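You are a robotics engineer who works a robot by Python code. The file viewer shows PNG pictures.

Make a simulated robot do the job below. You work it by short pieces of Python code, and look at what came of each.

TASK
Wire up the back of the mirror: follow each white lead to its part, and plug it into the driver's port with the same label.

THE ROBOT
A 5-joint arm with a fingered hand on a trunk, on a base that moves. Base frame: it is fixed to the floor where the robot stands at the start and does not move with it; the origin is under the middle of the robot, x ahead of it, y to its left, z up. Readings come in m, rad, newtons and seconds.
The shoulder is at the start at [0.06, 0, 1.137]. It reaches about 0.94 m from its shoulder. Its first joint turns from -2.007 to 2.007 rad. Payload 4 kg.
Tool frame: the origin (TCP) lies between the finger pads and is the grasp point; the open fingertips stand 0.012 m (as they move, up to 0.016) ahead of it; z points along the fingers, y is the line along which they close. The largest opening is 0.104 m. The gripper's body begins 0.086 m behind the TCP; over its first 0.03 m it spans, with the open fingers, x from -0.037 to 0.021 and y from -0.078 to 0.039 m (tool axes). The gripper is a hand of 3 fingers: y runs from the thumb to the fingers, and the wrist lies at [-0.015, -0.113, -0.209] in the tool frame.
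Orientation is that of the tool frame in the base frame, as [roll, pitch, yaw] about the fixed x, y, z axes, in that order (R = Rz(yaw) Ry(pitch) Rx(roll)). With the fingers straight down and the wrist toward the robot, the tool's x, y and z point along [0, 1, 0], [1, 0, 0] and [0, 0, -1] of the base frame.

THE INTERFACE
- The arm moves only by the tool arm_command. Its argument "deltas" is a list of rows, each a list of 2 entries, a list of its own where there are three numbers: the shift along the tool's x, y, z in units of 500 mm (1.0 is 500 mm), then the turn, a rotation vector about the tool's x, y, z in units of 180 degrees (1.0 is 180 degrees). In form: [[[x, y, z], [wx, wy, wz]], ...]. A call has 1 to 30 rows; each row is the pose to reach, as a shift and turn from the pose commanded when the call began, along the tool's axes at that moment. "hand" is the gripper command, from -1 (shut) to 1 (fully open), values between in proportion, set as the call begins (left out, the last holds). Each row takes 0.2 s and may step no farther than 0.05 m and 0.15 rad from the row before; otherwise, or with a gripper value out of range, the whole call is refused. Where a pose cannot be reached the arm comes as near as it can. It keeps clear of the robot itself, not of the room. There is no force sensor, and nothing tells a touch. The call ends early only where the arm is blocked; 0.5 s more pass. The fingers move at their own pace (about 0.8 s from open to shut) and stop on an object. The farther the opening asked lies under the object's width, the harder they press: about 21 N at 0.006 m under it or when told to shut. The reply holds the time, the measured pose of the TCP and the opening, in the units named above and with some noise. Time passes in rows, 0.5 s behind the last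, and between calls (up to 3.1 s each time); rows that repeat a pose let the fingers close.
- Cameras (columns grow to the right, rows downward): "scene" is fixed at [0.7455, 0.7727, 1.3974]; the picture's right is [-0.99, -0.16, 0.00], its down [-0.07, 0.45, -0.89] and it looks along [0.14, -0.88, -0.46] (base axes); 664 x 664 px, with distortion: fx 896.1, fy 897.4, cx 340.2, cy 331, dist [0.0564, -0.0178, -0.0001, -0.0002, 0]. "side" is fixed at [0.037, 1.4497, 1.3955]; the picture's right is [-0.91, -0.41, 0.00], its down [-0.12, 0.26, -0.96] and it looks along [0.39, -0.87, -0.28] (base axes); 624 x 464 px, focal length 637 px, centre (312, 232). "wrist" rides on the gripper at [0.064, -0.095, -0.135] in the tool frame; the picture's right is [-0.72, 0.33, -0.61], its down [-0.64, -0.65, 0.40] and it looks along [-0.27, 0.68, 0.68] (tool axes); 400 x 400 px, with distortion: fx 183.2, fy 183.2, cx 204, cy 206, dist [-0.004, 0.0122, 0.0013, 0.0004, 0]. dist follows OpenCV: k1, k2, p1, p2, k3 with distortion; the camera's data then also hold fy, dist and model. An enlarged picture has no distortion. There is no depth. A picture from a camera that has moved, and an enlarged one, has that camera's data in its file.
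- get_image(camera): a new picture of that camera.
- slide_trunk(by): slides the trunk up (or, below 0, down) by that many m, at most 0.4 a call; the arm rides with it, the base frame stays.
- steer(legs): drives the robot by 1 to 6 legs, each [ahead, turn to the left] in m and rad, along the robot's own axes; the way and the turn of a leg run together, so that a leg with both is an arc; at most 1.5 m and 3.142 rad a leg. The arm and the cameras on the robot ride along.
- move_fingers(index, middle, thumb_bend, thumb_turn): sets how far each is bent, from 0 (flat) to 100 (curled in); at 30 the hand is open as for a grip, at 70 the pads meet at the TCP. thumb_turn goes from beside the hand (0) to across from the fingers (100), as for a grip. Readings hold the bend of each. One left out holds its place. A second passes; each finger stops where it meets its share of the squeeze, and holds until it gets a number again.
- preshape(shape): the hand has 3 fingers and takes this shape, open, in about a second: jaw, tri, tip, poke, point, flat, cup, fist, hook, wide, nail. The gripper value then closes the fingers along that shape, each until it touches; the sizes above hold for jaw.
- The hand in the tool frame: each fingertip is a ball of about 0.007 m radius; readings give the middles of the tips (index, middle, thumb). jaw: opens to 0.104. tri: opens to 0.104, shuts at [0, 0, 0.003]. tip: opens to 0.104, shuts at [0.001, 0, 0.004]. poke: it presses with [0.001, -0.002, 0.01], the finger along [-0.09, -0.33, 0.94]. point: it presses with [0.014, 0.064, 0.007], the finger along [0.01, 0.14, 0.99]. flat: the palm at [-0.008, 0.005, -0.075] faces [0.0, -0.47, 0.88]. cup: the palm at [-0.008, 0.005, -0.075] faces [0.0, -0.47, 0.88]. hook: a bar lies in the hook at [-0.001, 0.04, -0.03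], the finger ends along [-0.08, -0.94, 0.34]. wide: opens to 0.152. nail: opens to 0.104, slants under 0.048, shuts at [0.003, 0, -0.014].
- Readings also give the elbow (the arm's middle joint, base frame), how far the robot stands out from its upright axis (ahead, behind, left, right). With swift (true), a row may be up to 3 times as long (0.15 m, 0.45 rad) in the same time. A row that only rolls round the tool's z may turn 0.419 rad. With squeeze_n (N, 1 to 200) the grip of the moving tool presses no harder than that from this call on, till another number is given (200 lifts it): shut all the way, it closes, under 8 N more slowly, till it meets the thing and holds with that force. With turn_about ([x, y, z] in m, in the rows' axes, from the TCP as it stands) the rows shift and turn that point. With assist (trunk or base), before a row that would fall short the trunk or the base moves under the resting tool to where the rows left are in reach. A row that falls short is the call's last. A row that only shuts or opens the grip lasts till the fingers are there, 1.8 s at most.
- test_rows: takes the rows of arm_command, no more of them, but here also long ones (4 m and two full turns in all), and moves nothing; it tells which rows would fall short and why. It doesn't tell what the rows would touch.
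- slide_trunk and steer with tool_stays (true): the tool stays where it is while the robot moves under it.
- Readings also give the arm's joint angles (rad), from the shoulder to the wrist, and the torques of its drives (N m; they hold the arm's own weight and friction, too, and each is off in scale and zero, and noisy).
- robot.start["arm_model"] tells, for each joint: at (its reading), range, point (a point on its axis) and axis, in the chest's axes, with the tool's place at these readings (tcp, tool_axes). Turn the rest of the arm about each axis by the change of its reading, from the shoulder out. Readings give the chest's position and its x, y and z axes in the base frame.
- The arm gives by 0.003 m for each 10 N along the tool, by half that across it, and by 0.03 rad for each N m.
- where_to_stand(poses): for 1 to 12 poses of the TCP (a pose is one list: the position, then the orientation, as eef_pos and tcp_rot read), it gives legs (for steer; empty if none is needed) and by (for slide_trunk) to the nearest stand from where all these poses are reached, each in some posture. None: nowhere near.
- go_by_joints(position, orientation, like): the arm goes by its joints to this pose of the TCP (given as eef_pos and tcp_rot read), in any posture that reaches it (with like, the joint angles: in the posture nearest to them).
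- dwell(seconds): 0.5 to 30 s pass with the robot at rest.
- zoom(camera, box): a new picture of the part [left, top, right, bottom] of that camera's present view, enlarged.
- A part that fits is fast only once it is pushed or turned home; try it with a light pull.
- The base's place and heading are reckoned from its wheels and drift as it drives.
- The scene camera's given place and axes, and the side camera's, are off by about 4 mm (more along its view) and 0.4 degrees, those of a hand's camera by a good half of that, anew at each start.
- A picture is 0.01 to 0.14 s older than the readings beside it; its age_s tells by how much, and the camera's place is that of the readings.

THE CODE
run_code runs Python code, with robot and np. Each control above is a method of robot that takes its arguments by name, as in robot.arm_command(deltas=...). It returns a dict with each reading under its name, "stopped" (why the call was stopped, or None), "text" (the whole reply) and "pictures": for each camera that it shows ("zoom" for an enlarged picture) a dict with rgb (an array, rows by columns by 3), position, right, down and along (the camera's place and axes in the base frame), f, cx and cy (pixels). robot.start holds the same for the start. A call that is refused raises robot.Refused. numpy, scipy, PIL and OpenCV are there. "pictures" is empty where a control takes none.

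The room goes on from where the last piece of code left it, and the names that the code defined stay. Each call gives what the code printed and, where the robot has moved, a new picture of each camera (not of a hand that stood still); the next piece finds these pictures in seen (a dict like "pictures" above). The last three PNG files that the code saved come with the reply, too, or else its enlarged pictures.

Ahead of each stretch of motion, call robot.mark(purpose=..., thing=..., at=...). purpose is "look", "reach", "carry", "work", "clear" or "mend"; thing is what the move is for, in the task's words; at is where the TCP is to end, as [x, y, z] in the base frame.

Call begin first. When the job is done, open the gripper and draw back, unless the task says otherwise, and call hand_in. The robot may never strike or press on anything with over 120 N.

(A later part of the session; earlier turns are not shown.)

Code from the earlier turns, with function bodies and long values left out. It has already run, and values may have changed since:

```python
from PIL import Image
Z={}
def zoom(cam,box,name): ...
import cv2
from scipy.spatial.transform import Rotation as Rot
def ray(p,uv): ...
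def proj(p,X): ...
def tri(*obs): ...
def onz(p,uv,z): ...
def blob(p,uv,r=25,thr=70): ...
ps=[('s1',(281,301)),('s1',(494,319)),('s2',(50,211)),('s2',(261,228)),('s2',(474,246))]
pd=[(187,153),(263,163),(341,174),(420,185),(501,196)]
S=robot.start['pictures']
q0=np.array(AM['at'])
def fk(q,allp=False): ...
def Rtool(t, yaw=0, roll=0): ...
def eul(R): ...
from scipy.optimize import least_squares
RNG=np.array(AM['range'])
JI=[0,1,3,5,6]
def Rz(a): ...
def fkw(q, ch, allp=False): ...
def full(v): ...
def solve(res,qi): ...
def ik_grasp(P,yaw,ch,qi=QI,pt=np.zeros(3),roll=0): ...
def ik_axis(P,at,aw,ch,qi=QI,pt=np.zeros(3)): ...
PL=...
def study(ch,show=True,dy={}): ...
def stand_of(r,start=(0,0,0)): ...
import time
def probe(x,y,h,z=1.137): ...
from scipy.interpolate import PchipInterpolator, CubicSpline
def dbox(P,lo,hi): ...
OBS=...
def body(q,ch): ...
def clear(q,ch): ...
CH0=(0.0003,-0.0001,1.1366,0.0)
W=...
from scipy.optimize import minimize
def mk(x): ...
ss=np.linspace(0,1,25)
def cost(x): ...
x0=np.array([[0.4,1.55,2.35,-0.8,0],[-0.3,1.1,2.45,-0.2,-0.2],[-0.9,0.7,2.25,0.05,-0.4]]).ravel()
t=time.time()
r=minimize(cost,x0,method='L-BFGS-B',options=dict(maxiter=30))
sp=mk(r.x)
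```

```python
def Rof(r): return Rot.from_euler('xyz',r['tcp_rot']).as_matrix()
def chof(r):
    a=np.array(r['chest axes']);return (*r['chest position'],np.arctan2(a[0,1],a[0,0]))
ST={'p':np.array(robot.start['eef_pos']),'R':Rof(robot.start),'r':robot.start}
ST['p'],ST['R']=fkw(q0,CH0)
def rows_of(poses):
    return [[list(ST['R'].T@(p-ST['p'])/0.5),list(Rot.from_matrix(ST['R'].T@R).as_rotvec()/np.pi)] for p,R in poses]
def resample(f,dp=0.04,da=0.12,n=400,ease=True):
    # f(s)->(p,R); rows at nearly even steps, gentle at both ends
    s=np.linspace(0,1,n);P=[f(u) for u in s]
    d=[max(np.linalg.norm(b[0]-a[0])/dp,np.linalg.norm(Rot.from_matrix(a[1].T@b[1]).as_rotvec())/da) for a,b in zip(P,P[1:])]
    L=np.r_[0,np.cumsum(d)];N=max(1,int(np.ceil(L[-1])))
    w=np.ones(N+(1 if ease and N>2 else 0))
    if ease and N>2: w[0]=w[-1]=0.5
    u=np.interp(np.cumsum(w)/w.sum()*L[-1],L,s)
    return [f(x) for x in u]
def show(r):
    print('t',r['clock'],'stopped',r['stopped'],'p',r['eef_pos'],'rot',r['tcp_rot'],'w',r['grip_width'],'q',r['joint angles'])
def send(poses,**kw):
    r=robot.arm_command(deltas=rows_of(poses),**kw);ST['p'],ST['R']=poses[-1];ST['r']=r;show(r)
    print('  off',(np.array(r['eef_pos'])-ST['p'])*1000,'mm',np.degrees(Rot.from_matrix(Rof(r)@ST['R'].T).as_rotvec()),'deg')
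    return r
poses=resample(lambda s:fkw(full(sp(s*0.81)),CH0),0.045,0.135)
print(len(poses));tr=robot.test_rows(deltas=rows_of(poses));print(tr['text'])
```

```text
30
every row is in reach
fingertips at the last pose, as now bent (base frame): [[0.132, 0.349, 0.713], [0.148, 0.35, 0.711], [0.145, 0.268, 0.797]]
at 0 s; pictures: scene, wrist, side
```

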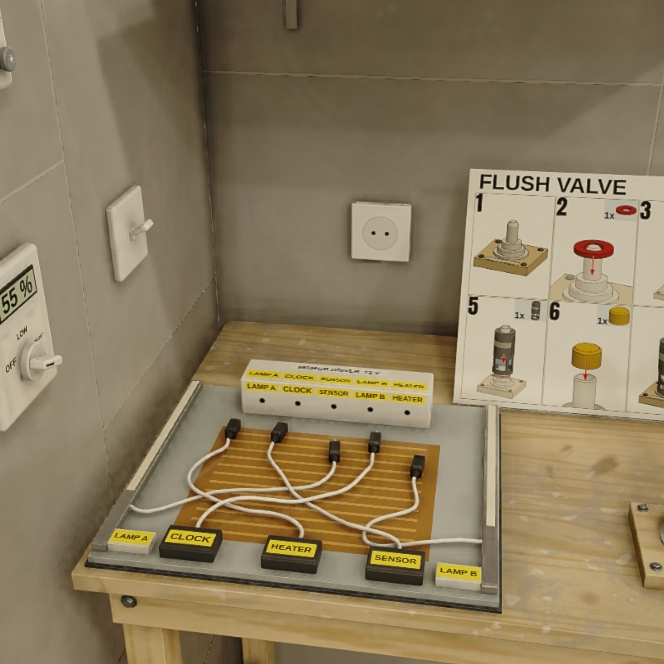

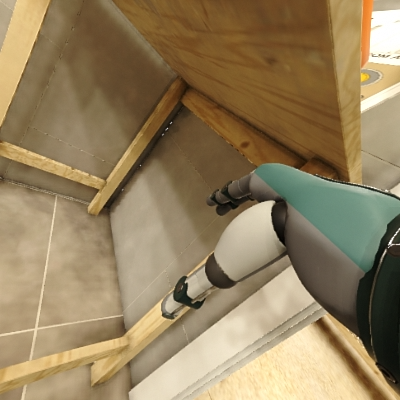

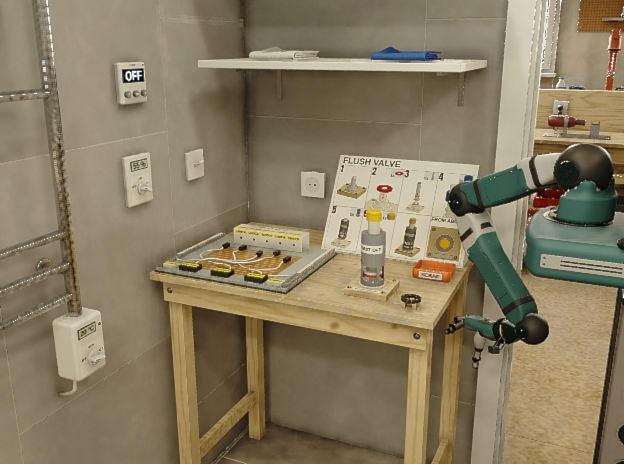

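```python
robot.mark(purpose='reach',thing='SENSOR lead plug (bring the hand out from under the bench)',at=[float(v) for v in poses[-1][0]])
r=send(poses);print(r['text'])
```

```text
t 6.5 stopped None p [0.1422, 0.3095, 0.7563] rot [-2.349, -0.048, -3.102] w 0.104 q [-1.299, 0.885, 0.0, 2.054, 0.0, 0.358, -0.316]
  off [ 0.6238 -1.2919  0.5134] mm [ 0.0513  0.0314 -0.1575] deg
clock: 6.5
eef_pos: [0.1422, 0.3095, 0.7563]
tcp_rot: [-2.349, -0.048, -3.102]
grip_width: 0.104
shape: jaw
bend: [30.0, 30.0, 30.0, 97.0]
fingertips: [[0.0056, 0.0569, 0.0032], [-0.0111, 0.0581, 0.004], [0.0001, -0.0589, 0.0019]]
joint angles: [-1.299, 0.885, 0.0, 2.054, 0.0, 0.358, -0.316]
joint torques: [0.84, -15.98, -0.02, -2.57, 0.06, 0.09, -0.1]
elbow: [0.1349, 0.2741, 1.3219]
joints allow a turn about the tool's z of: [0.0, 0.0]
trunk travel left (down, up): [-0.65, 0.34]
robot x, y, heading: [0.0043, 0.003, -0.0]
stands out: [0.286, 0.286, 0.433, 0.326]
chest position: [0.0003, 0.0, 1.1366]
chest axes: [[1.0, 0.0, 0.0], [0.0, 1.0, -0.0001], [0.0, 0.0001, 1.0]]
at 6 s; pictures: scene, wrist, side
```

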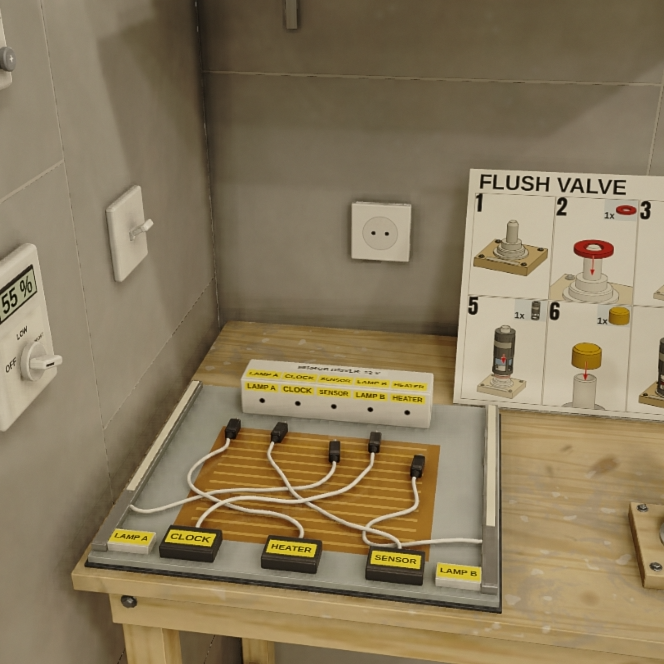

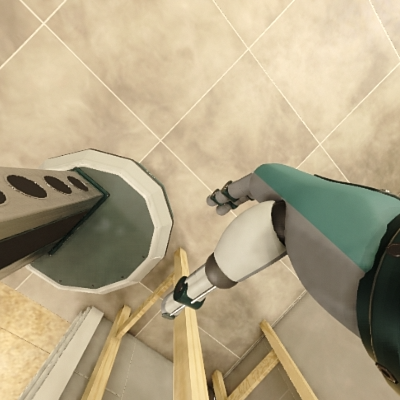

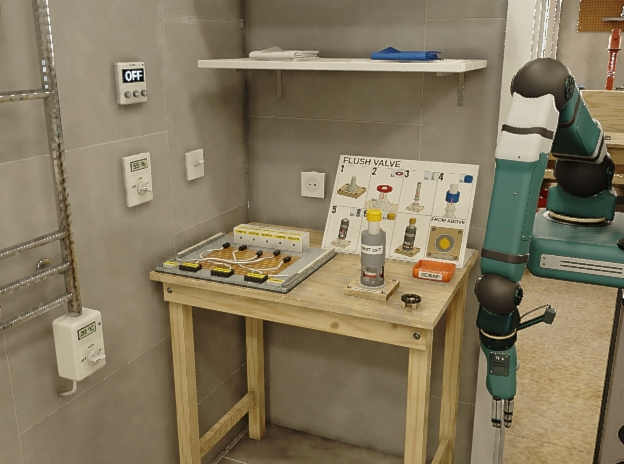

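```python
def topview(p,z,x0,x1,y0,y1,res,name=None):
    xs=np.arange(x0,x1,res);ys=np.arange(y1,y0,-res);X,Y=np.meshgrid(xs,ys)
    uv=proj(p,np.c_[X.ravel(),Y.ravel(),np.full(X.size,z)]).astype(np.float32)
    im=cv2.remap(p['rgb'],uv[:,0].reshape(X.shape),uv[:,1].reshape(X.shape),cv2.INTER_CUBIC)
    if name: Image.fromarray(im).save(name)
    return im
w1=seen['wrist'];print(w1['position'])
pz=zoom('wrist',[10,130,230,350],'w_base')
im=topview(w1,0.0,-0.6,1.0,-0.6,1.0,0.002)
def mp(x,y): return (int((x+0.6)/0.002),int((1.0-y)/0.002))
cv2.circle(im,mp(0,0),int(0.286/0.002),(255,0,0),1)
for x in np.arange(-0.4,1,0.2):
    cv2.line(im,mp(x,-0.6),mp(x,1),(0,0,255),1);cv2.line(im,mp(-0.6,x),mp(1,x),(0,0,255),1)
Image.fromarray(im).save('tv.png')
for z in (0.05,0.1,0.15,0.2,0.25):
    P=np.array([onz(w1,u,z) for u in [(90,149),(133,159),(163,186),(172,221),(165,254),(138,284),(101,294),(59,285),(47,159)]]);print(z,np.hypot(P[:,0],P[:,1]).round(3),np.degrees(np.arctan2(P[:,1],P[:,0])).round(0))
print([onz(w1,u,0) for u in [(174,252),(180,248),(186,251)]])
```

```text
[0.0864 0.3374 0.9199]
w_base (400, 400, 3) 334.0 351.2 138.8
0.05 [0.304 0.291 0.289 0.29  0.314 0.353 0.37  0.375 0.331] [143. 109.  74.  40.   8. -26. -53. -82. 174.]
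0.1 [0.295 0.291 0.293 0.29  0.304 0.329 0.336 0.335 0.309] [140. 107.  74.  42.  11. -22. -51. -81. 170.]
0.15 [0.287 0.292 0.296 0.29  0.295 0.307 0.304 0.295 0.29 ] [136. 105.  74.  44.  15. -19. -48. -79. 166.]
0.2 [0.28  0.293 0.3   0.291 0.288 0.286 0.272 0.256 0.272] [132. 103.  74.  47.  19. -14. -44. -77. 161.]
0.25 [0.275 0.294 0.303 0.292 0.282 0.267 0.242 0.217 0.256] [128. 100.  75.  49.  23.  -9. -39. -74. 156.]
[array([0.351 , 0.0636, 0.    ]), array([0.3594, 0.0997, 0.    ]), array([0.3944, 0.1083, 0.    ])]
at 6 s; pictures: w_base.png, tv.png
```

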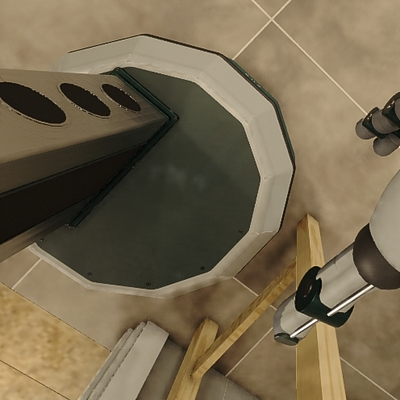

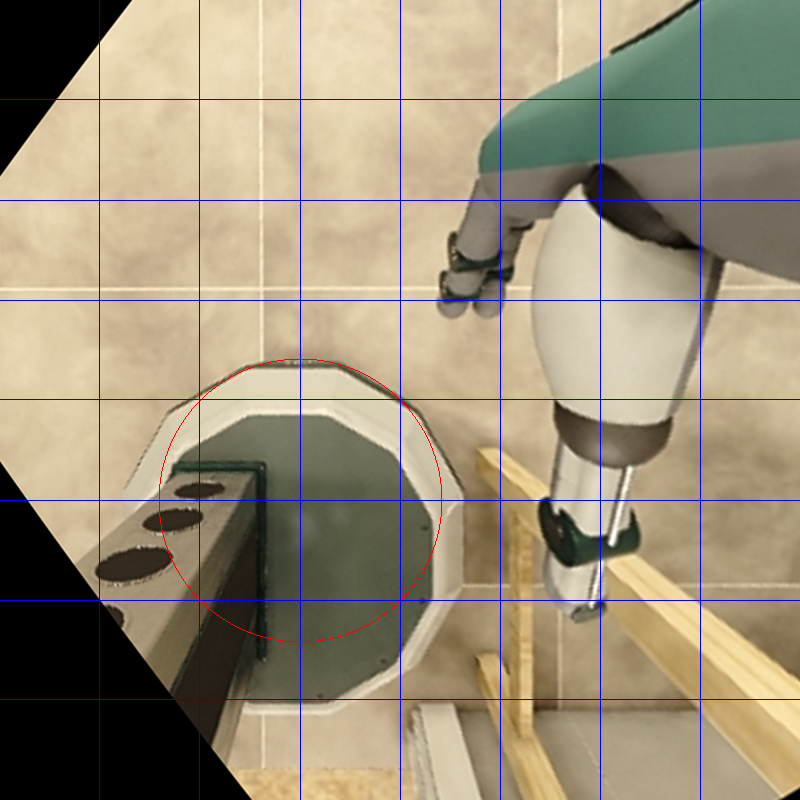

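```python
zoom('side',[450,380,554,458],'cal_side0');CAL0=ST['r']
legs=[[0,np.radians(97)],[0.303,0],[0.186*np.radians(152),-np.radians(152)]]
robot.mark(purpose='reach',thing='the mirror leads (drive to the stand at the bench corner)',at=[0.635,0.49,0.756])
r=robot.steer(legs=[[float(a),float(b)] for a,b in legs]);print(r['text']);ST['r']=r
```

```text
cal_side0 (464, 624, 3) 3791.8 -818.3 -880.4
clock: 18.8
eef_pos: [0.6422, 0.4999, 0.7568]
tcp_rot: [-2.347, -0.048, 2.237]
grip_width: 0.104
shape: jaw
bend: [30.0, 30.0, 30.0, 97.0]
fingertips: [[0.0056, 0.0569, 0.0032], [-0.0111, 0.0581, 0.004], [0.0001, -0.0589, 0.0019]]
joint angles: [-1.3, 0.885, 0.0, 2.054, 0.0, 0.36, -0.312]
joint torques: [0.42, -15.41, -0.03, -2.78, 0.02, 0.13, -0.06]
elbow: [0.611, 0.4856, 1.3211]
trunk travel left (down, up): [-0.65, 0.34]
robot x, y, heading: [0.3063, 0.4302, -0.943]
stands out: [0.286, 0.286, 0.433, 0.326]
chest position: [0.3083, 0.4328, 1.1365]
chest axes: [[0.5887, -0.8084, 0.0003], [0.8084, 0.5887, -0.0003], [0.0, 0.0004, 1.0]]
cut short: leg 3
at 19 s; pictures: scene, wrist, side, cal_side0.png
```

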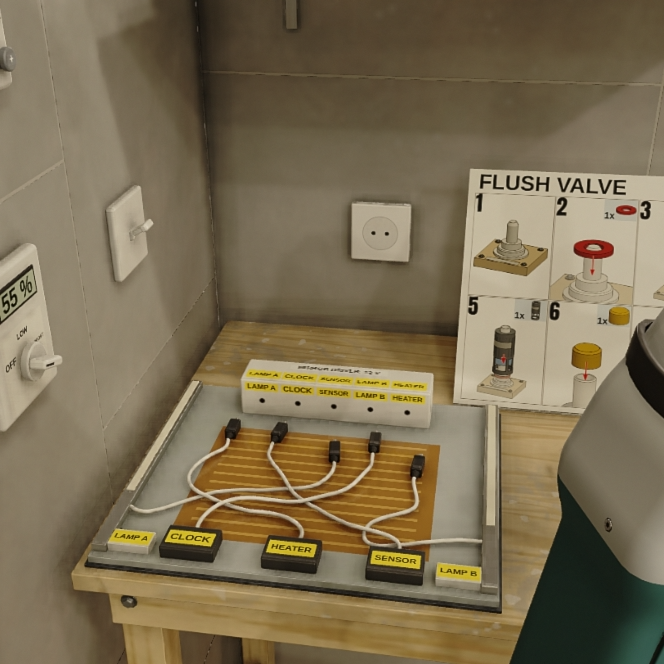

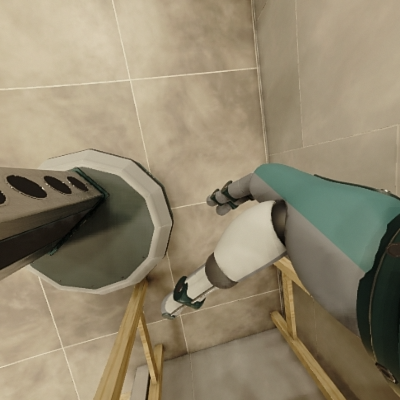

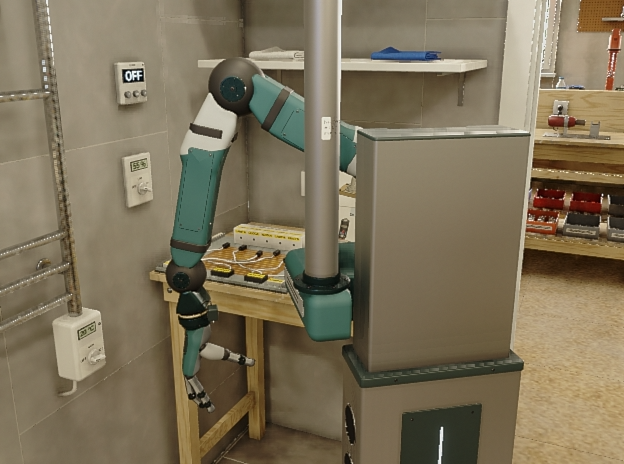

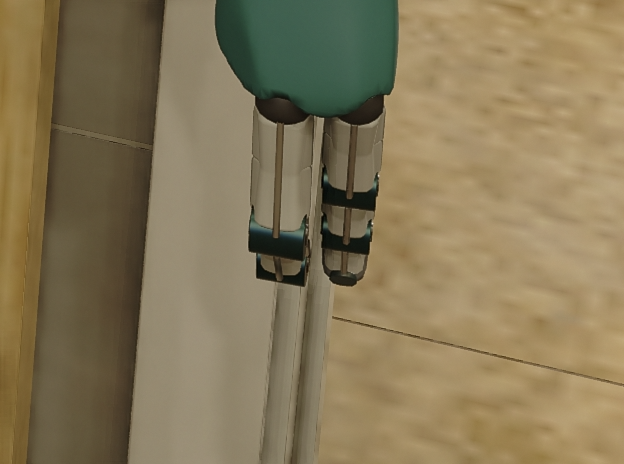

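```python
print(r['stopped'],r.keys())
w2=seen['wrist'];CAL1=r
zoom('wrist',[100,240,200,340],'w_leg')
zoom('side',[165,335,269,413],'cal_side1')
zoom('scene',[215,350,326,461],'s1b')
for uv in [(281,301),(494,319)]: print(blob(Z['s1b'],uv))
tips=np.array(r['eef_pos'])+np.array(r['fingertips'])@Rof(r).T;print(tips,proj(Z['cal_side1'],tips))
```

```text
None dict_keys(['stopped', 'text', 'clock', 'eef_pos', 'tcp_rot', 'grip_width', 'shape', 'bend', 'fingertips', 'joint angles', 'joint torques', 'elbow', 'trunk travel left (down, up)', 'robot x, y, heading', 'stands out', 'chest position', 'chest axes', 'cut short', 'pictures'])
w_leg (400, 400, 3) 733.1 416.0 -134.8
cal_side1 (464, 624, 3) 3791.8 877.1 -612.7
s1b (664, 664, 3) 5365.6 748.8 -112.9
(array([281.4524, 301.8274]), np.int64(672))
(array([494.5727, 319.7049]), np.int64(688))
[[0.667  0.5291 0.7143]
 [0.6775 0.5162 0.7121]
 [0.6098 0.4721 0.7975]] [[282.63   428.2978]
 [277.4302 407.7894]
 [513.676  158.7601]]
at 19 s; pictures: w_leg.png, cal_side1.png, s1b.png
```

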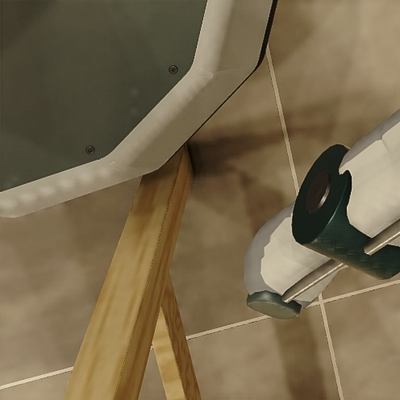

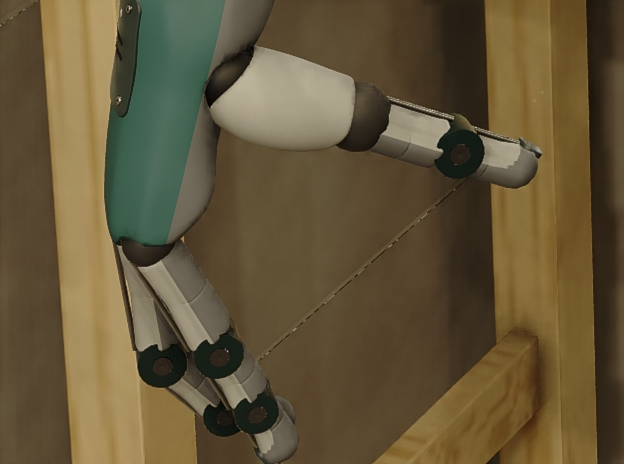

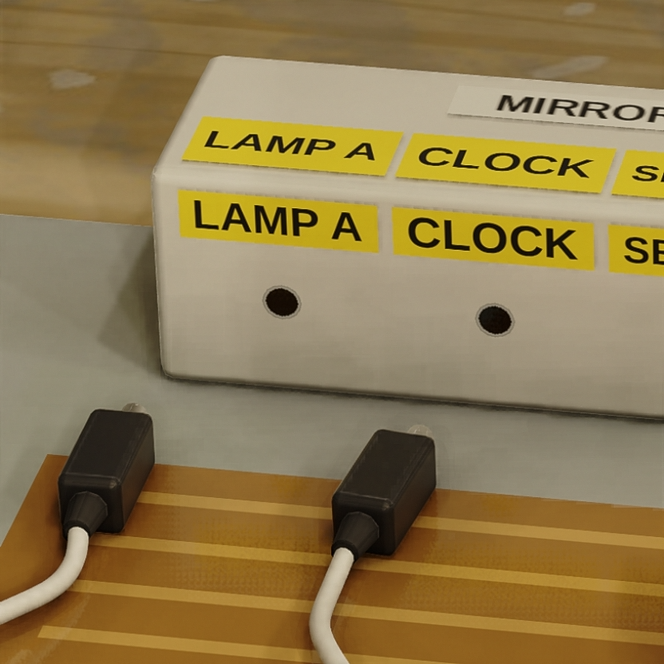

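```python
print(onz(Z['w_leg'],(191,168),0))
robot.mark(purpose='reach',thing='SENSOR lead plug',at=[0.935,-0.035,0.92])
r=robot.preshape(shape='tip');print(r['text']);ST['r']=r
zoom('side',[165,335,269,413],'cal_side2');CAL2=r
CH=chof(r);print(CH)
_=study(CH)
g=robot.get_image(camera='wrist');print(g.keys())
```

```text
[0.401  0.0547 0.    ]
clock: 19.7
eef_pos: [0.6424, 0.4998, 0.7568]
tcp_rot: [-2.348, -0.047, 2.241]
grip_width: 0.1033
shape: tip
bend: [30.0, 92.0, 30.0, 97.0]
fingertips: [[0.002, 0.0583, 0.0033], [-0.0091, -0.0033, -0.0466], [0.0001, -0.0589, 0.0019]]
joint angles: [-1.3, 0.883, 0.0, 2.054, 0.0, 0.36, -0.312]
joint torques: [0.63, -15.34, 0.03, -2.86, 0.04, 0.17, -0.08]
elbow: [0.611, 0.4856, 1.3211]
trunk travel left (down, up): [-0.65, 0.34]
robot x, y, heading: [0.3064, 0.4301, -0.943]
stands out: [0.286, 0.286, 0.433, 0.326]
chest position: [0.3085, 0.4324, 1.1365]
chest axes: [[0.589, -0.8081, 0.0], [0.8081, 0.589, -0.0002], [0.0002, 0.0001, 1.0]]
cal_side2 (464, 624, 3) 3791.8 877.1 -612.7
(0.3085, 0.4324, 1.1365, np.float64(-0.9409560075556006))
1 t 28.5 e 0.0000 [-0.36  1.3   0.88  0.17 -0.73] | roll 15.2 e 0.0000 [-0.17  0.96  1.47  0.13 -0.99]
2 t 23.1 e 0.0000 [-0.32  1.17  1.13  0.1  -0.62] | roll 15.7 e 0.0000 [-0.25  1.16  1.03  0.44 -0.87]
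3 t 45.9 e 0.0000 [-0.31  1.01  1.67 -0.52 -1.04] | roll -27.4 e 0.0000 [-0.31  1.28  1.26 -0.75 -0.71]
4 t 40.5 e 0.0000 [-0.24  0.97  1.71 -0.45 -0.96] | roll -7.6 e 0.0000 [-0.29  1.13  1.34 -0.34 -0.86]
5 t 33.4 e 0.0000 [-0.23  0.86  1.91 -0.47 -0.83] | roll 8.5 e 0.0000 [-0.22  1.    1.45 -0.03 -0.96]
dict_keys(['stopped', 'text', 'taken', 'pictures'])
at 20 s; pictures: scene, wrist, side, cal_side2.png
```

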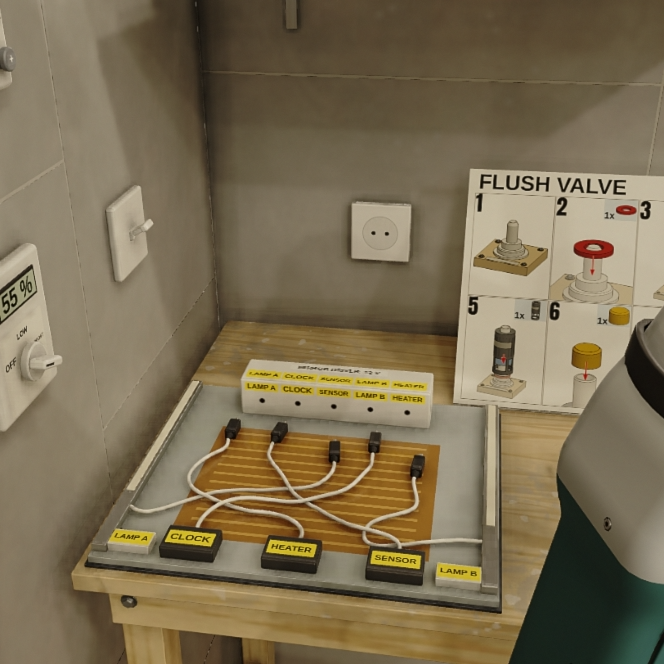

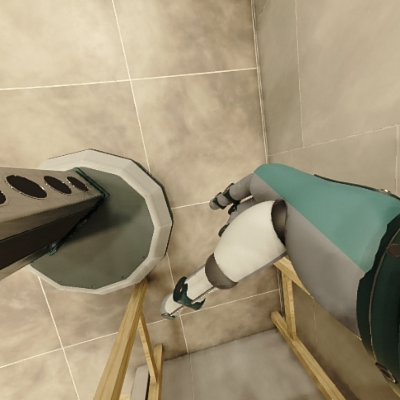

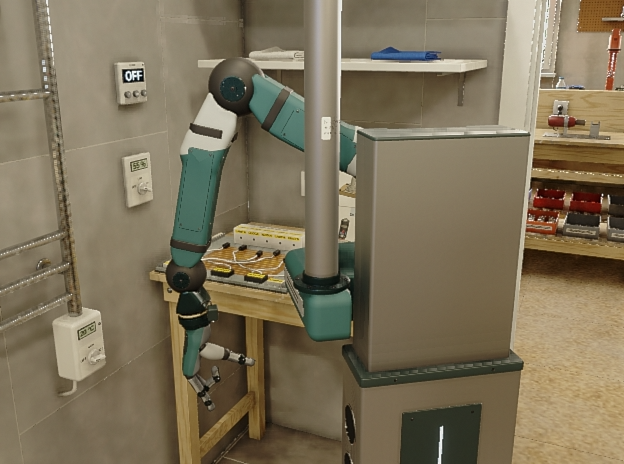

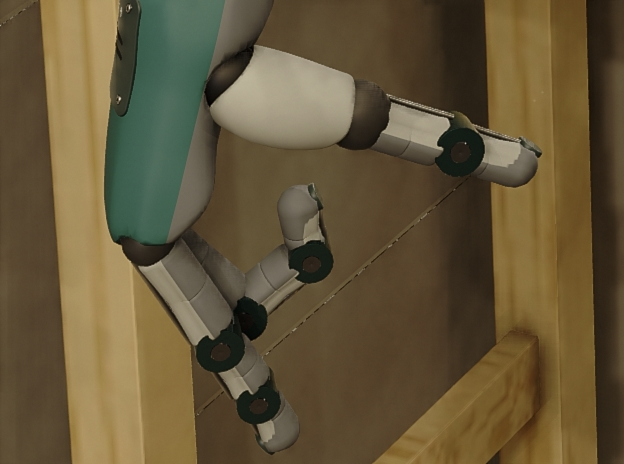

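```python
def camrel(p,r):
    R=Rof(r);return R.T@(np.array(p['position'])-np.array(r['eef_pos'])),R.T@np.array([p['right'],p['down'],p['along']]).T
for p_,r_ in ((robot.start['pictures']['wrist'],robot.start),(w1,CAL0),(w2,CAL1),(seen['wrist'],CAL2),(g['pictures']['wrist'],CAL2)):
    a,b=camrel(p_,r_);print(a,Rot.from_matrix(b).as_rotvec(),p_['position'])
CW=camrel(w1,CAL0)
def wcam(p,R):
    M=R@CW[1];d=dict(w1);d.update(position=p+R@CW[0],right=M[:,0],down=M[:,1],along=M[:,2]);return d
PORT=np.array([[x,-0.105,0.841] for x in (0.9764,0.9338,0.8911,0.8484,0.8057)])
PLG=np.array([[*PL[k][0],0.83] for k in PL])
for P in ([0.90,0.05,0.95],[0.93,0.0,0.92],[0.945,-0.045,0.87],[0.947,-0.058,0.828]):
    q,e=ik_grasp(np.array(P),np.radians(-8.2),CH);c=wcam(*fkw(q,CH));print(P,q[JI].round(2),round(e,4),c['position']);print(proj(c,PORT).round(0).tolist(),proj(c,PLG).round(0).tolist())
qn=np.array(r['joint angles'])
qh,_=ik_grasp(np.array([0.92,0.02,0.93]),np.radians(-8.2),CH)
Wv=np.array([qn[JI],[-0.95,0.72,1.72,0.2,-0.42],qh[JI]]);sp=CubicSpline([0,0.48,1],Wv,bc_type='natural')
for s in np.linspace(0,1,11):
    q=full(sp(s));o=clear(q,CH);p,R=fkw(q,CH);print(round(s,2),q[JI].round(2),p.round(3),{k:float(round(v,3)) for k,v in o.items() if v<0.12})
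```

```text
[ 0.0644 -0.094  -0.1349] [-0.6791  0.8377  2.3446] [ 0.2202 -0.0044  0.6857]
[ 0.0624 -0.0934 -0.1343] [-0.6791  0.8383  2.3446] [0.0864 0.3374 0.9199]
[ 0.0638 -0.0939 -0.135 ] [-0.6797  0.8357  2.344 ] [0.6316 0.5628 0.9212]
[ 0.0635 -0.0937 -0.1352] [-0.6765  0.836   2.3474] [0.6317 0.5626 0.9212]
[ 0.0635 -0.0937 -0.1352] [-0.6765  0.836   2.3474] [0.6317 0.5626 0.9212]
[0.9, 0.05, 0.95] [-0.41  0.69  1.66  0.09 -0.5 ] 0.0 [0.822  0.1634 1.0582]
[[207.0, 253.0], [202.0, 274.0], [195.0, 299.0], [188.0, 328.0], [178.0, 363.0]] [[193.0, 231.0], [185.0, 256.0], [160.0, 289.0], [159.0, 326.0], [118.0, 370.0]]
[0.93, 0.0, 0.92] [-0.37  0.87  1.43  0.13 -0.55] 0.0 [0.8525 0.1171 1.0246]
[[200.0, 253.0], [192.0, 279.0], [183.0, 310.0], [171.0, 349.0], [157.0, 399.0]] [[183.0, 226.0], [172.0, 257.0], [135.0, 300.0], [132.0, 350.0], [60.0, 428.0]]
[0.945, -0.045, 0.87] [-0.33  1.06  1.22  0.12 -0.6 ] 0.0 [0.8681 0.0759 0.9706]
[[208.0, 246.0], [199.0, 278.0], [187.0, 319.0], [172.0, 373.0], [150.0, 454.0]] [[188.0, 210.0], [174.0, 248.0], [123.0, 308.0], [116.0, 382.0], [-58.0, 597.0]]
[0.947, -0.058, 0.828] [-0.32  1.17  1.13  0.09 -0.61] 0.0 [0.8702 0.0642 0.9272]
[[233.0, 241.0], [226.0, 278.0], [217.0, 326.0], [204.0, 395.0], [184.0, 512.0]] [[212.0, 200.0], [199.0, 243.0], [147.0, 315.0], [141.0, 414.0], [-241.0, 1078.0]]
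0.0 [-1.3   0.88  2.05  0.36 -0.31] [0.643 0.5   0.757] {'chest': 0.118}
0.1 [-1.24  0.84  1.98  0.32 -0.33] [0.715 0.499 0.777] {}
0.2 [-1.17  0.8   1.9   0.29 -0.36] [0.785 0.488 0.805] {}
0.3 [-1.1   0.76  1.83  0.25 -0.38] [0.848 0.464 0.838] {}
0.4 [-1.02  0.73  1.77  0.22 -0.4 ] [0.9   0.427 0.872] {}
0.5 [-0.93  0.72  1.71  0.19 -0.42] [0.939 0.378 0.901] {'wallx': 0.089}
0.6 [-0.83  0.72  1.66  0.17 -0.45] [0.963 0.316 0.921] {'wallx': 0.063}
0.7 [-0.73  0.73  1.62  0.15 -0.47] [0.973 0.246 0.932] {'wallx': 0.052}
0.8 [-0.62  0.75  1.58  0.14 -0.49] [0.968 0.172 0.936] {'top': 0.107, 'wallx': 0.056}
0.9 [-0.5   0.77  1.55  0.12 -0.51] [0.95  0.095 0.934] {'top': 0.107, 'wallx': 0.074}
1.0 [-0.38  0.8   1.52  0.11 -0.53] [0.92 0.02 0.93] {'top': 0.103, 'wallx': 0.105}
at 20 s; pictures: none, as the robot has not moved
```

```python
CH=(0.3084,0.4326,1.1365,-0.9412)
pl,Rl=poses[-1];ST['p']=Rz(CH[3])@(pl-np.array(CH0[:3]))+np.array(CH[:3]);ST['R']=Rz(CH[3])@Rl
qn,e=solve(lambda q:np.r_[(fkw(q,CH)[0]-ST['p'])*5,Rot.from_matrix(fkw(q,CH)[1]@ST['R'].T).as_rotvec()],qn);print(qn,e)
qh,_=ik_grasp(np.array([0.905,0.04,0.945]),np.radians(-8.2),CH)
Wv=np.array([qn[JI],[-0.88,0.63,1.9,0.17,-0.42],qh[JI]]);sp=CubicSpline([0,0.5,1],Wv,bc_type='natural')
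worst={}
for s in np.linspace(0,1,21):
    for k,v in clear(full(sp(s)),CH).items(): worst[k]=min(worst.get(k,9),round(float(v),3))
print(worst)
poses=resample(lambda s:fkw(full(sp(s)),CH),0.045,0.13);print(len(poses))
tr=robot.test_rows(deltas=rows_of(poses));print(tr['text'])
if 'every row' in tr['text'] and min(worst.values())>0.06:
    r=send(poses,hand=-0.52);ST['q']=qh;print(r['fingertips'],r['bend'])
```

```text
[-1.3043  0.8873  0.      2.0498  0.      0.3598 -0.3124] 4.437571018673636e-09
{'top': 0.105, 'leg': 0.355, 'leg2': 0.546, 'valve': 0.214, 'board': 0.298, 'tray': 0.335, 'wall': 0.394, 'wallx': 0.105, 'chest': 0.119}
16
every row is in reach
fingertips at the last pose, as now bent (base frame): [[0.96, 0.028, 0.943], [0.901, 0.043, 0.993], [0.844, 0.044, 0.944]]
t 23.4 stopped None p [0.9049, 0.0367, 0.9456] rot [3.14, 0.327, 1.424] w 0.0247 q [-0.393, 0.721, 0.0, 1.62, 0.0, 0.087, -0.513]
  off [-0.1 -3.3  0.6] mm [-0.1341 -0.0678 -0.1816] deg
[[-0.0003, 0.02, 0.0042], [-0.0087, -0.003, -0.0477], [-0.0003, -0.0199, 0.003]] [60.0, 93.0, 61.0, 100.0]
at 23 s; pictures: scene, wrist, side
```

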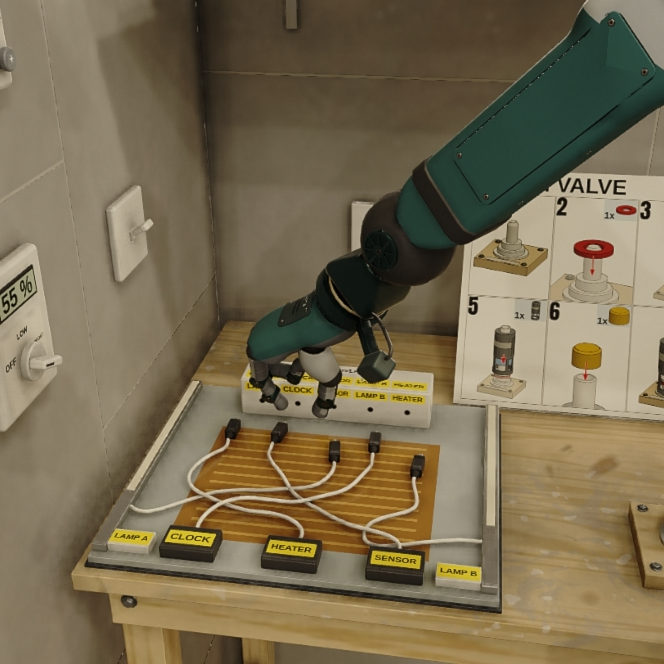

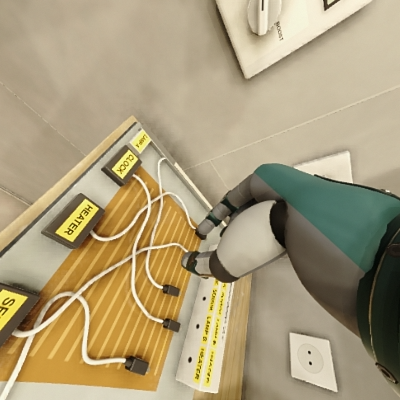

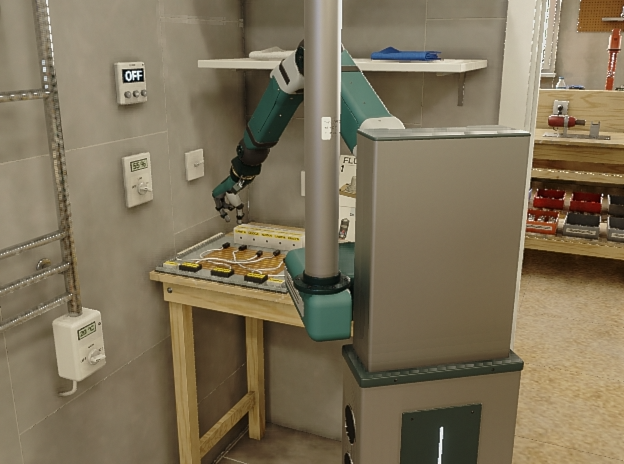

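```python
RD={'A':r};WP={'A':seen['wrist']}
zoom('wrist',[115,275,235,395],'wA1')
zoom('wrist',[40,120,180,260],'wA2')
zoom('scene',[240,335,351,446],'sA')
Image.fromarray(np.hstack([cv2.resize(Z[n]['rgb'],(800,800),interpolation=cv2.INTER_CUBIC) for n in ('wA1','wA2')])).save('m.png')
zoom('side',[190,180,294,258],'dA')
```

```text
wA1 (400, 400, 3) 611.2 296.5 -225.9
wA2 (400, 400, 3) 522.8 467.2 245.9
sA (664, 664, 3) 5365.6 599.4 -23.6
dA (464, 624, 3) 3791.8 728.4 309.3
at 23 s; pictures: sA.png, m.png, dA.png
```

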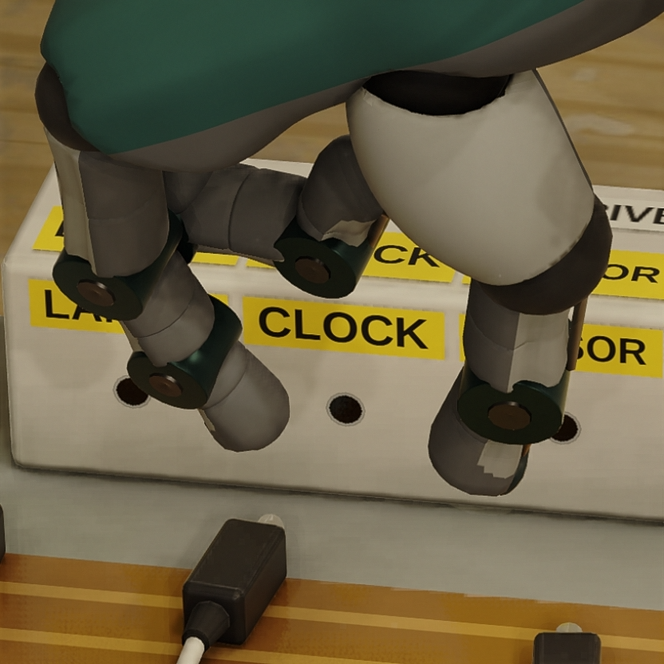

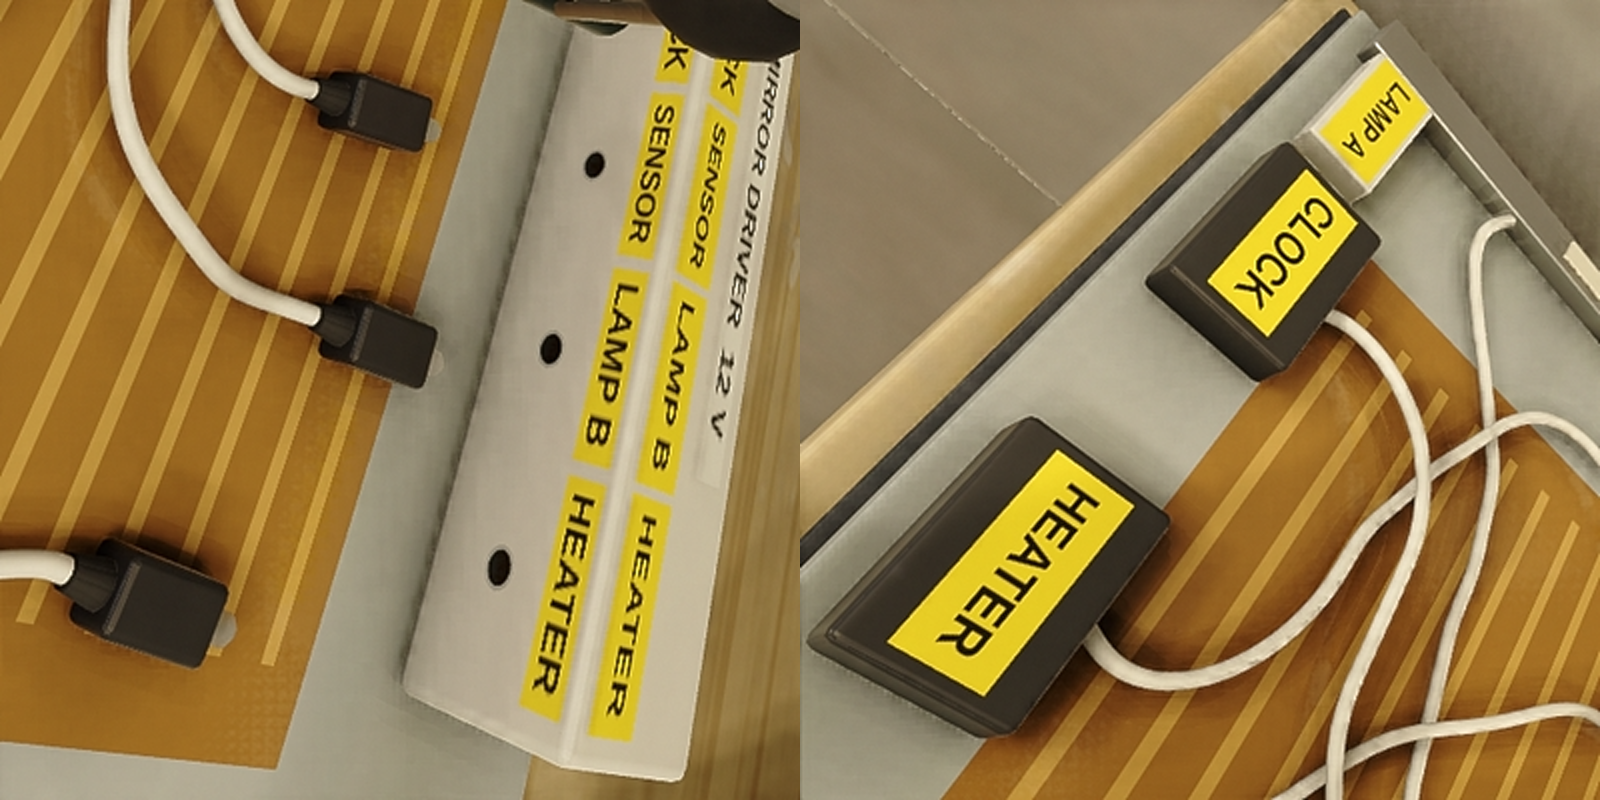

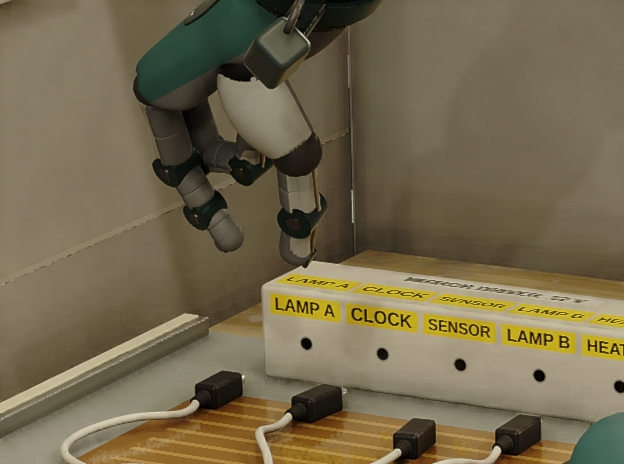

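```python
from scipy.ndimage import map_coordinates, gaussian_filter
def zq(cam,box):
    return robot.zoom(camera=cam,box=[float(b) for b in box])['pictures']['zoom']
def quad(p,c,w=6):
    im=p['rgb'].astype(float);Y=gaussian_filter((im[...,0]+im[...,1])/2-im[...,2],0.7);c=np.array(c,float)
    for it in range(3):
        L=[];m=c.mean(0)
        for i in range(4):
            a,b=c[i],c[(i+1)%4];d=(b-a)/np.linalg.norm(b-a);n=np.array([d[1],-d[0]]);n*=np.sign(n@(a-m));pts=[]
            for s in np.linspace(0.12,0.88,25):
                ts=np.arange(-w,w+.01,0.25);P=a+(b-a)*s+ts[:,None]*n
                v=map_coordinates(Y,[P[:,1],P[:,0]],order=1,mode='nearest');gd=-np.gradient(v);k=np.argmax(gd);lo=max(k-6,0);gg=np.maximum(gd[lo:k+7],0)
                if gg.sum()>0: pts.append((P[lo:k+7]*gg[:,None]).sum(0)/gg.sum())
            l=cv2.fitLine(np.array(pts,np.float32),cv2.DIST_HUBER,0,0.01,0.01).ravel();L.append(l)
        for i in range(4):
            l1,l2=L[i-1],L[i];t=np.linalg.solve(np.c_[l1[:2],-l2[:2]],l2[2:]-l1[2:]);c[i]=l1[2:]+t[0]*l1[:2]
        w=3
    return c
def hole(p,uv,r):
    g=p['rgb'].astype(float).mean(2)
    for it in range(2):
        u,v=int(round(uv[0])),int(round(uv[1]));s=g[v-r:v+r+1,u-r:u+r+1];lo,hi=s.min(),np.median(s)
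        wgt=np.clip((lo+0.7*(hi-lo)-s)/(0.4*(hi-lo)),0,1);yy,xx=np.mgrid[-r:r+1,-r:r+1];uv=(u+(wgt*xx).sum()/wgt.sum(),v+(wgt*yy).sum()/wgt.sum())
    return np.array(uv)
OB=[] # (camera kind, picture, point name, uv, sigma in px)
def addq(kind,p,name,c,sig,w=6):
    cc=quad(p,c,w);print(kind,name,np.abs(cc-np.array(c)).max().round(1),end='; ')
    for i in range(4): OB.append((kind,p,name+str(i),cc[i],sig))
h=lambda c,o=0:[((x-o+0.5)/2-0.5,(y+0.5)/2-0.5) for x,y in c]
addq('scene',Z['a'],'pH',[(414,538),(610,557),(596,610),(398,590)],0.7)
addq('wrist',Z['wA2'],'pH',h([(1135,503),(985,696),(887,641),(1057,449)],800),0.6,4)
addq('wrist',Z['wA2'],'pC',h([(1359,221),(1268,338),(1206,282),(1307,167)],800),0.6,4)
Z['a2']=zq('scene',[105,480,225,600])
c=proj(Z['a2'],[onz(Z['z1'] if 'z1' in Z else S['scene'],u,0.83) for u in [(173,529),(217,534),(211,547),(166,541)]]);addq('scene',Z['a2'],'pC',c,0.7,12)
addq('scene',Z['s2'],'fH',[(378,135),(579,153),(576,197),(376,180)],0.7)
addq('wrist',Z['wA1'],'fH',h([(604,483),(557,723),(519,706),(570,476)]),0.6,3)
addq('scene',Z['s2'],'fB',[(164,117),(363,134),(362,180),(164,163)],0.7)
addq('wrist',Z['wA1'],'fB',h([(645,272),(607,467),(573,460),(615,269)]),0.6,3)
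addq('side',Z['d1'],'fH',[(464,146),(540,155),(538,173),(464,165)],0.7,4)
addq('side',Z['d1'],'fB',[(383,135),(457,144),(457,163),(383,154)],0.7,4)
addq('side',Z['d1'],'pH',[(49,332),(131,343),(104,360),(18,348)],1.0,4)
for i,((n,a),b) in enumerate(zip(ps,pd)):
    OB.append(('scene',Z[n],'port%d'%i,hole(Z[n],a,26),0.5));OB.append(('side',Z['d1'],'port%d'%i,hole(Z['d1'],b,12),0.5))
for i,u in zip((2,3,4),h([(594,164),(550,348),(498,567)])): OB.append(('wrist',Z['wA1'],'port%d'%i,hole(Z['wA1'],u,13),0.4))
OB+=[('scene',Z['b'],'padR',np.array([457.,106]),1),('side',Z['d1'],'padR',np.array([552.,267]),1.5),('wrist',Z['wA1'],'padR',np.array(h([(278,769)])[0]),1)]
Z['wsock']=zq('wrist',[275,325,345,395]);Z['ssock']=zq('scene',[345,195,415,265])
Image.fromarray(Z['wsock']['rgb']).save('m.png')
zoom('wrist',[170,200,240,280],'wAt')
Image.fromarray(cv2.resize(Z['wAt']['rgb'],(800,800),interpolation=cv2.INTER_CUBIC)).save('m2.png')
```

```text
scene pH 1.5; wrist pH 1.2; wrist pC 1.0; scene pC 13.3; scene fH 1.5; wrist fH 1.4; scene fB 1.4; wrist fB 2.0; side fH 2.8; side fB 2.2; side pH 6.6; wAt (400, 400, 3) 916.8 195.0 30.0
at 23 s; pictures: m.png, wAt.png, m2.png
```

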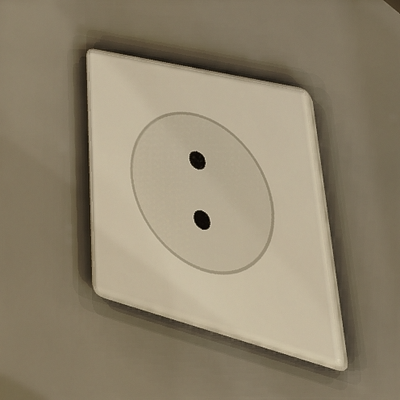

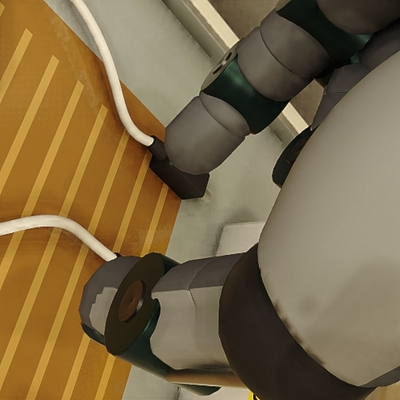

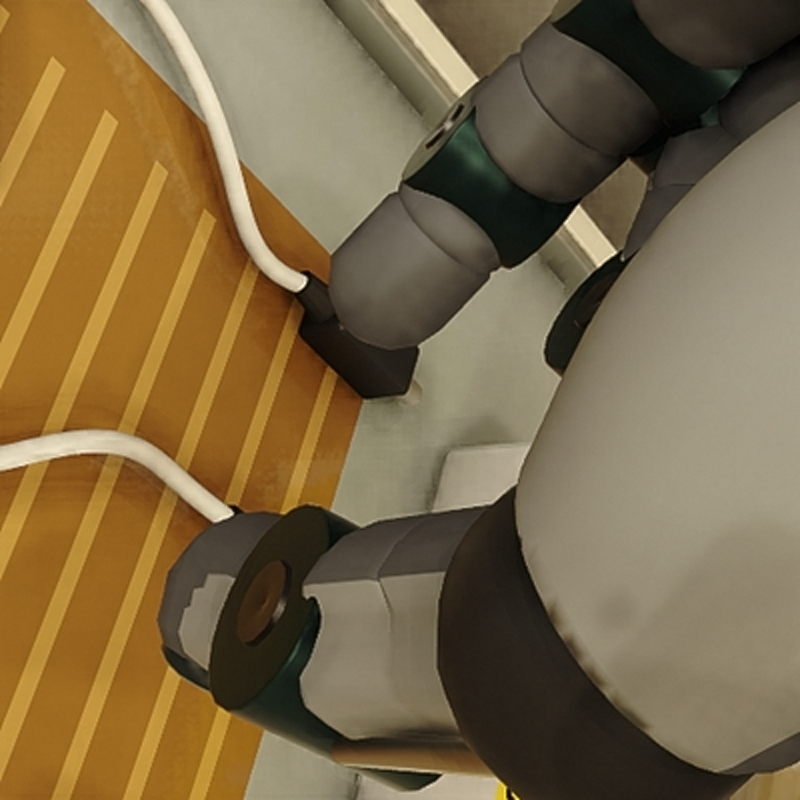

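```python
cs=[camrel(p_,r_) for p_,r_ in ((robot.start['pictures']['wrist'],robot.start),(w1,CAL0),(w2,CAL1),(g['pictures']['wrist'],CAL2),(WP['A'],RD['A']))]
print(np.array([c[0] for c in cs]))
CW=(np.mean([c[0] for c in cs],0),Rot.from_matrix([c[1] for c in cs]).mean().as_matrix())
def Mof(p):
    M=np.array([p['right'],p['down'],p['along']],float).T;U,_,Vt=np.linalg.svd(M);return U@Vt
def toolof(p):
    R=Mof(p)@CW[1].T;return np.array(p['position'])-R@CW[0],R
TP={'A':toolof(WP['A'])}
for u,n in (((197,160),'sock0'),((201,220),'sock1')): OB.append(('wrist',Z['wsock'],n,hole(Z['wsock'],u,16),0.6))
for u,n in (((373,233),'sock0'),((387,234),'sock1')):
    o,d=ray(S['scene'],u);OB.append(('scene',Z['ssock'],n,hole(Z['ssock'],proj(Z['ssock'],o+d)[0],30),0.8))
# hand points: (kind,picture,pose key,name,uv,sigma)
HB=[('scene',Z['sA'],'A','idx',(249,410),3),('scene',Z['sA'],'A','thb',(474,450),3),('side',Z['dA'],'A','idx',(228,236),1.5),('side',Z['dA'],'A','thb',(296,248),2),
('wrist',Z['wAt'],'A','idx',(196,143),2),('wrist',Z['wAt'],'A','thb',(116,297),4),('scene',Z['sA'],'A','tdisc',(509,415),1),('wrist',Z['wAt'],'A','tdisc',(131,300.5),1),
('scene',Z['sA'],'A','idisc',(164,385),1.5),('wrist',Z['wAt'],'A','idisc',(221,65),2)]
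HP0={'idx':([-0.0003,0.02,0.0042],0.0008),'thb':([-0.0003,-0.0199,0.003],0.0008),'tdisc':([0.008,-0.028,-0.01],0.02),'idisc':([0.008,0.03,-0.005],0.02)}
COR={k:np.zeros(6) for k in ('scene','side','wrist')}
def cc_(p,x):
    M=Mof(p);d={k:v for k,v in p.items()};M2=M@Rot.from_rotvec(x[3:]).as_matrix()
    d.update(position=np.array(p['position'])+M@x[:3],right=M2[:,0],down=M2[:,1],along=M2[:,2]);return d
def fix(kind,p): return cc_(p,COR[kind])
def BA(verbose=True):
    names=sorted({o[2] for o in OB});hn=sorted(HP0);kinds=['scene','side','wrist']
    X0=[tri(*[(fix(o[0],o[1]),o[3]) for o in OB if o[2]==n])[0] for n in names]
    x0=np.r_[np.concatenate([COR[k] for k in kinds]),np.ravel(X0),np.ravel([HP0[n][0] for n in hn])]
    pics={};[pics.setdefault(id(o[1]),(o[0],o[1])) for o in OB+HB]
    def res(x,raw=False):
        X=x[18:18+3*len(names)].reshape(-1,3);H=x[18+3*len(names):].reshape(-1,3)
        C={i:cc_(p,x[6*kinds.index(k):6*kinds.index(k)+6]) for i,(k,p) in pics.items()};e=[]
        for k,p,n,uv,s in OB: e.append((proj(C[id(p)],X[names.index(n)])[0]-uv)/s)
        for k,p,key,n,uv,s in HB: e.append((proj(C[id(p)],TP[key][0]+TP[key][1]@H[hn.index(n)])[0]-uv)/s)
        if raw: return np.array(e)
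        pr=np.r_[x[:3]/0.012,x[3:6]/0.009,x[6:9]/0.015,x[9:12]/0.009,x[12:15]/0.002,x[15:18]/0.003]
        hp=np.concatenate([(H[i]-HP0[n][0])/HP0[n][1] for i,n in enumerate(hn)])
        po=[X[names.index('port%d'%i)] for i in range(5)]
        lv=[(po[i][2]-po[0][2])/0.0002 for i in range(1,5)]+[(X[names.index('pH0')][2]-X[names.index('pH%d'%i)][2])/0.0003 for i in (1,2,3)]
        return np.r_[np.ravel(e),pr,hp,lv]
    s=least_squares(res,x0,loss='soft_l1',x_scale=0.001);x=s.x
    for i,k in enumerate(kinds): COR[k]=x[6*i:6*i+6]
    PTS=dict(zip(names,x[18:18+3*len(names)].reshape(-1,3)));HPS=dict(zip(hn,x[18+3*len(names):].reshape(-1,3)))
    cov=np.linalg.inv(s.jac.T@s.jac);sd=np.sqrt(np.diag(cov))
    if verbose:
        print('cost',s.cost,len(s.fun));[print(k,COR[k][:3]*1000,np.degrees(COR[k][3:])) for k in kinds]
        for n in names:
            if n[:4] in('port','padR','sock') or n in('pH0','pC0','fH0'): i=names.index(n);print(n,PTS[n],(sd[18+3*i:21+3*i]*1000).round(1))
        print(HPS);e=res(x,True)
        for o,v in zip(OB+HB,e):
            if np.abs(v).max()>2: print('  res',o[0],o[2],o[3] if isinstance(o[3],str) else '',v.round(1))
    return PTS,HPS
PTS,HPS=BA()
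```

```text
[[ 0.0644 -0.094  -0.1349]
 [ 0.0624 -0.0934 -0.1343]
 [ 0.0638 -0.0939 -0.135 ]
 [ 0.0635 -0.0937 -0.1352]
 [ 0.0648 -0.0951 -0.133 ]]
cost 34.45412477649683 185
scene [-2.6713 -0.7664  6.4385] [ 0.7452 -0.0159 -0.0221]
side [-4.4632  4.3358  4.1074] [ 0.1465  0.1967 -0.0096]
wrist [-0.5567 -0.0502 -3.2907] [ 0.0263 -0.1911 -0.0074]
fH0 [ 0.8335 -0.1443  0.8576] [1.1 2.5 1.6]
pC0 [1.0242 0.0961 0.8254] [1.4 1.5 1.5]
pH0 [0.9242 0.0959 0.825 ] [0.9 1.4 1.4]
padR [ 0.771  -0.1141  0.8116] [1.4 2.4 1.8]
port0 [ 0.9895 -0.1444  0.8332] [1.4 2.7 1.7]
port1 [ 0.9453 -0.1443  0.8332] [1.2 2.7 1.7]
port2 [ 0.9012 -0.1442  0.8332] [1.  2.6 1.7]
port3 [ 0.8571 -0.1442  0.8332] [1.  2.5 1.7]
port4 [ 0.8129 -0.1442  0.8332] [1.2 2.4 1.7]
sock0 [ 0.8899 -0.4043  0.9554] [1.5 4.5 1.9]
sock1 [ 0.8727 -0.3978  0.9567] [1.5 4.4 1.9]
{'idisc': array([ 0.0061,  0.0305, -0.0074]), 'idx': array([-0.0011,  0.0199,  0.0041]), 'tdisc': array([ 0.0071, -0.0294, -0.0157]), 'thb': array([ 0.0003, -0.0196,  0.0032])}
  res wrist sock0  [ 0.2 -7.3]
  res wrist sock1  [  0.4 -17.3]
at 23 s; pictures: none, as the robot has not moved
```

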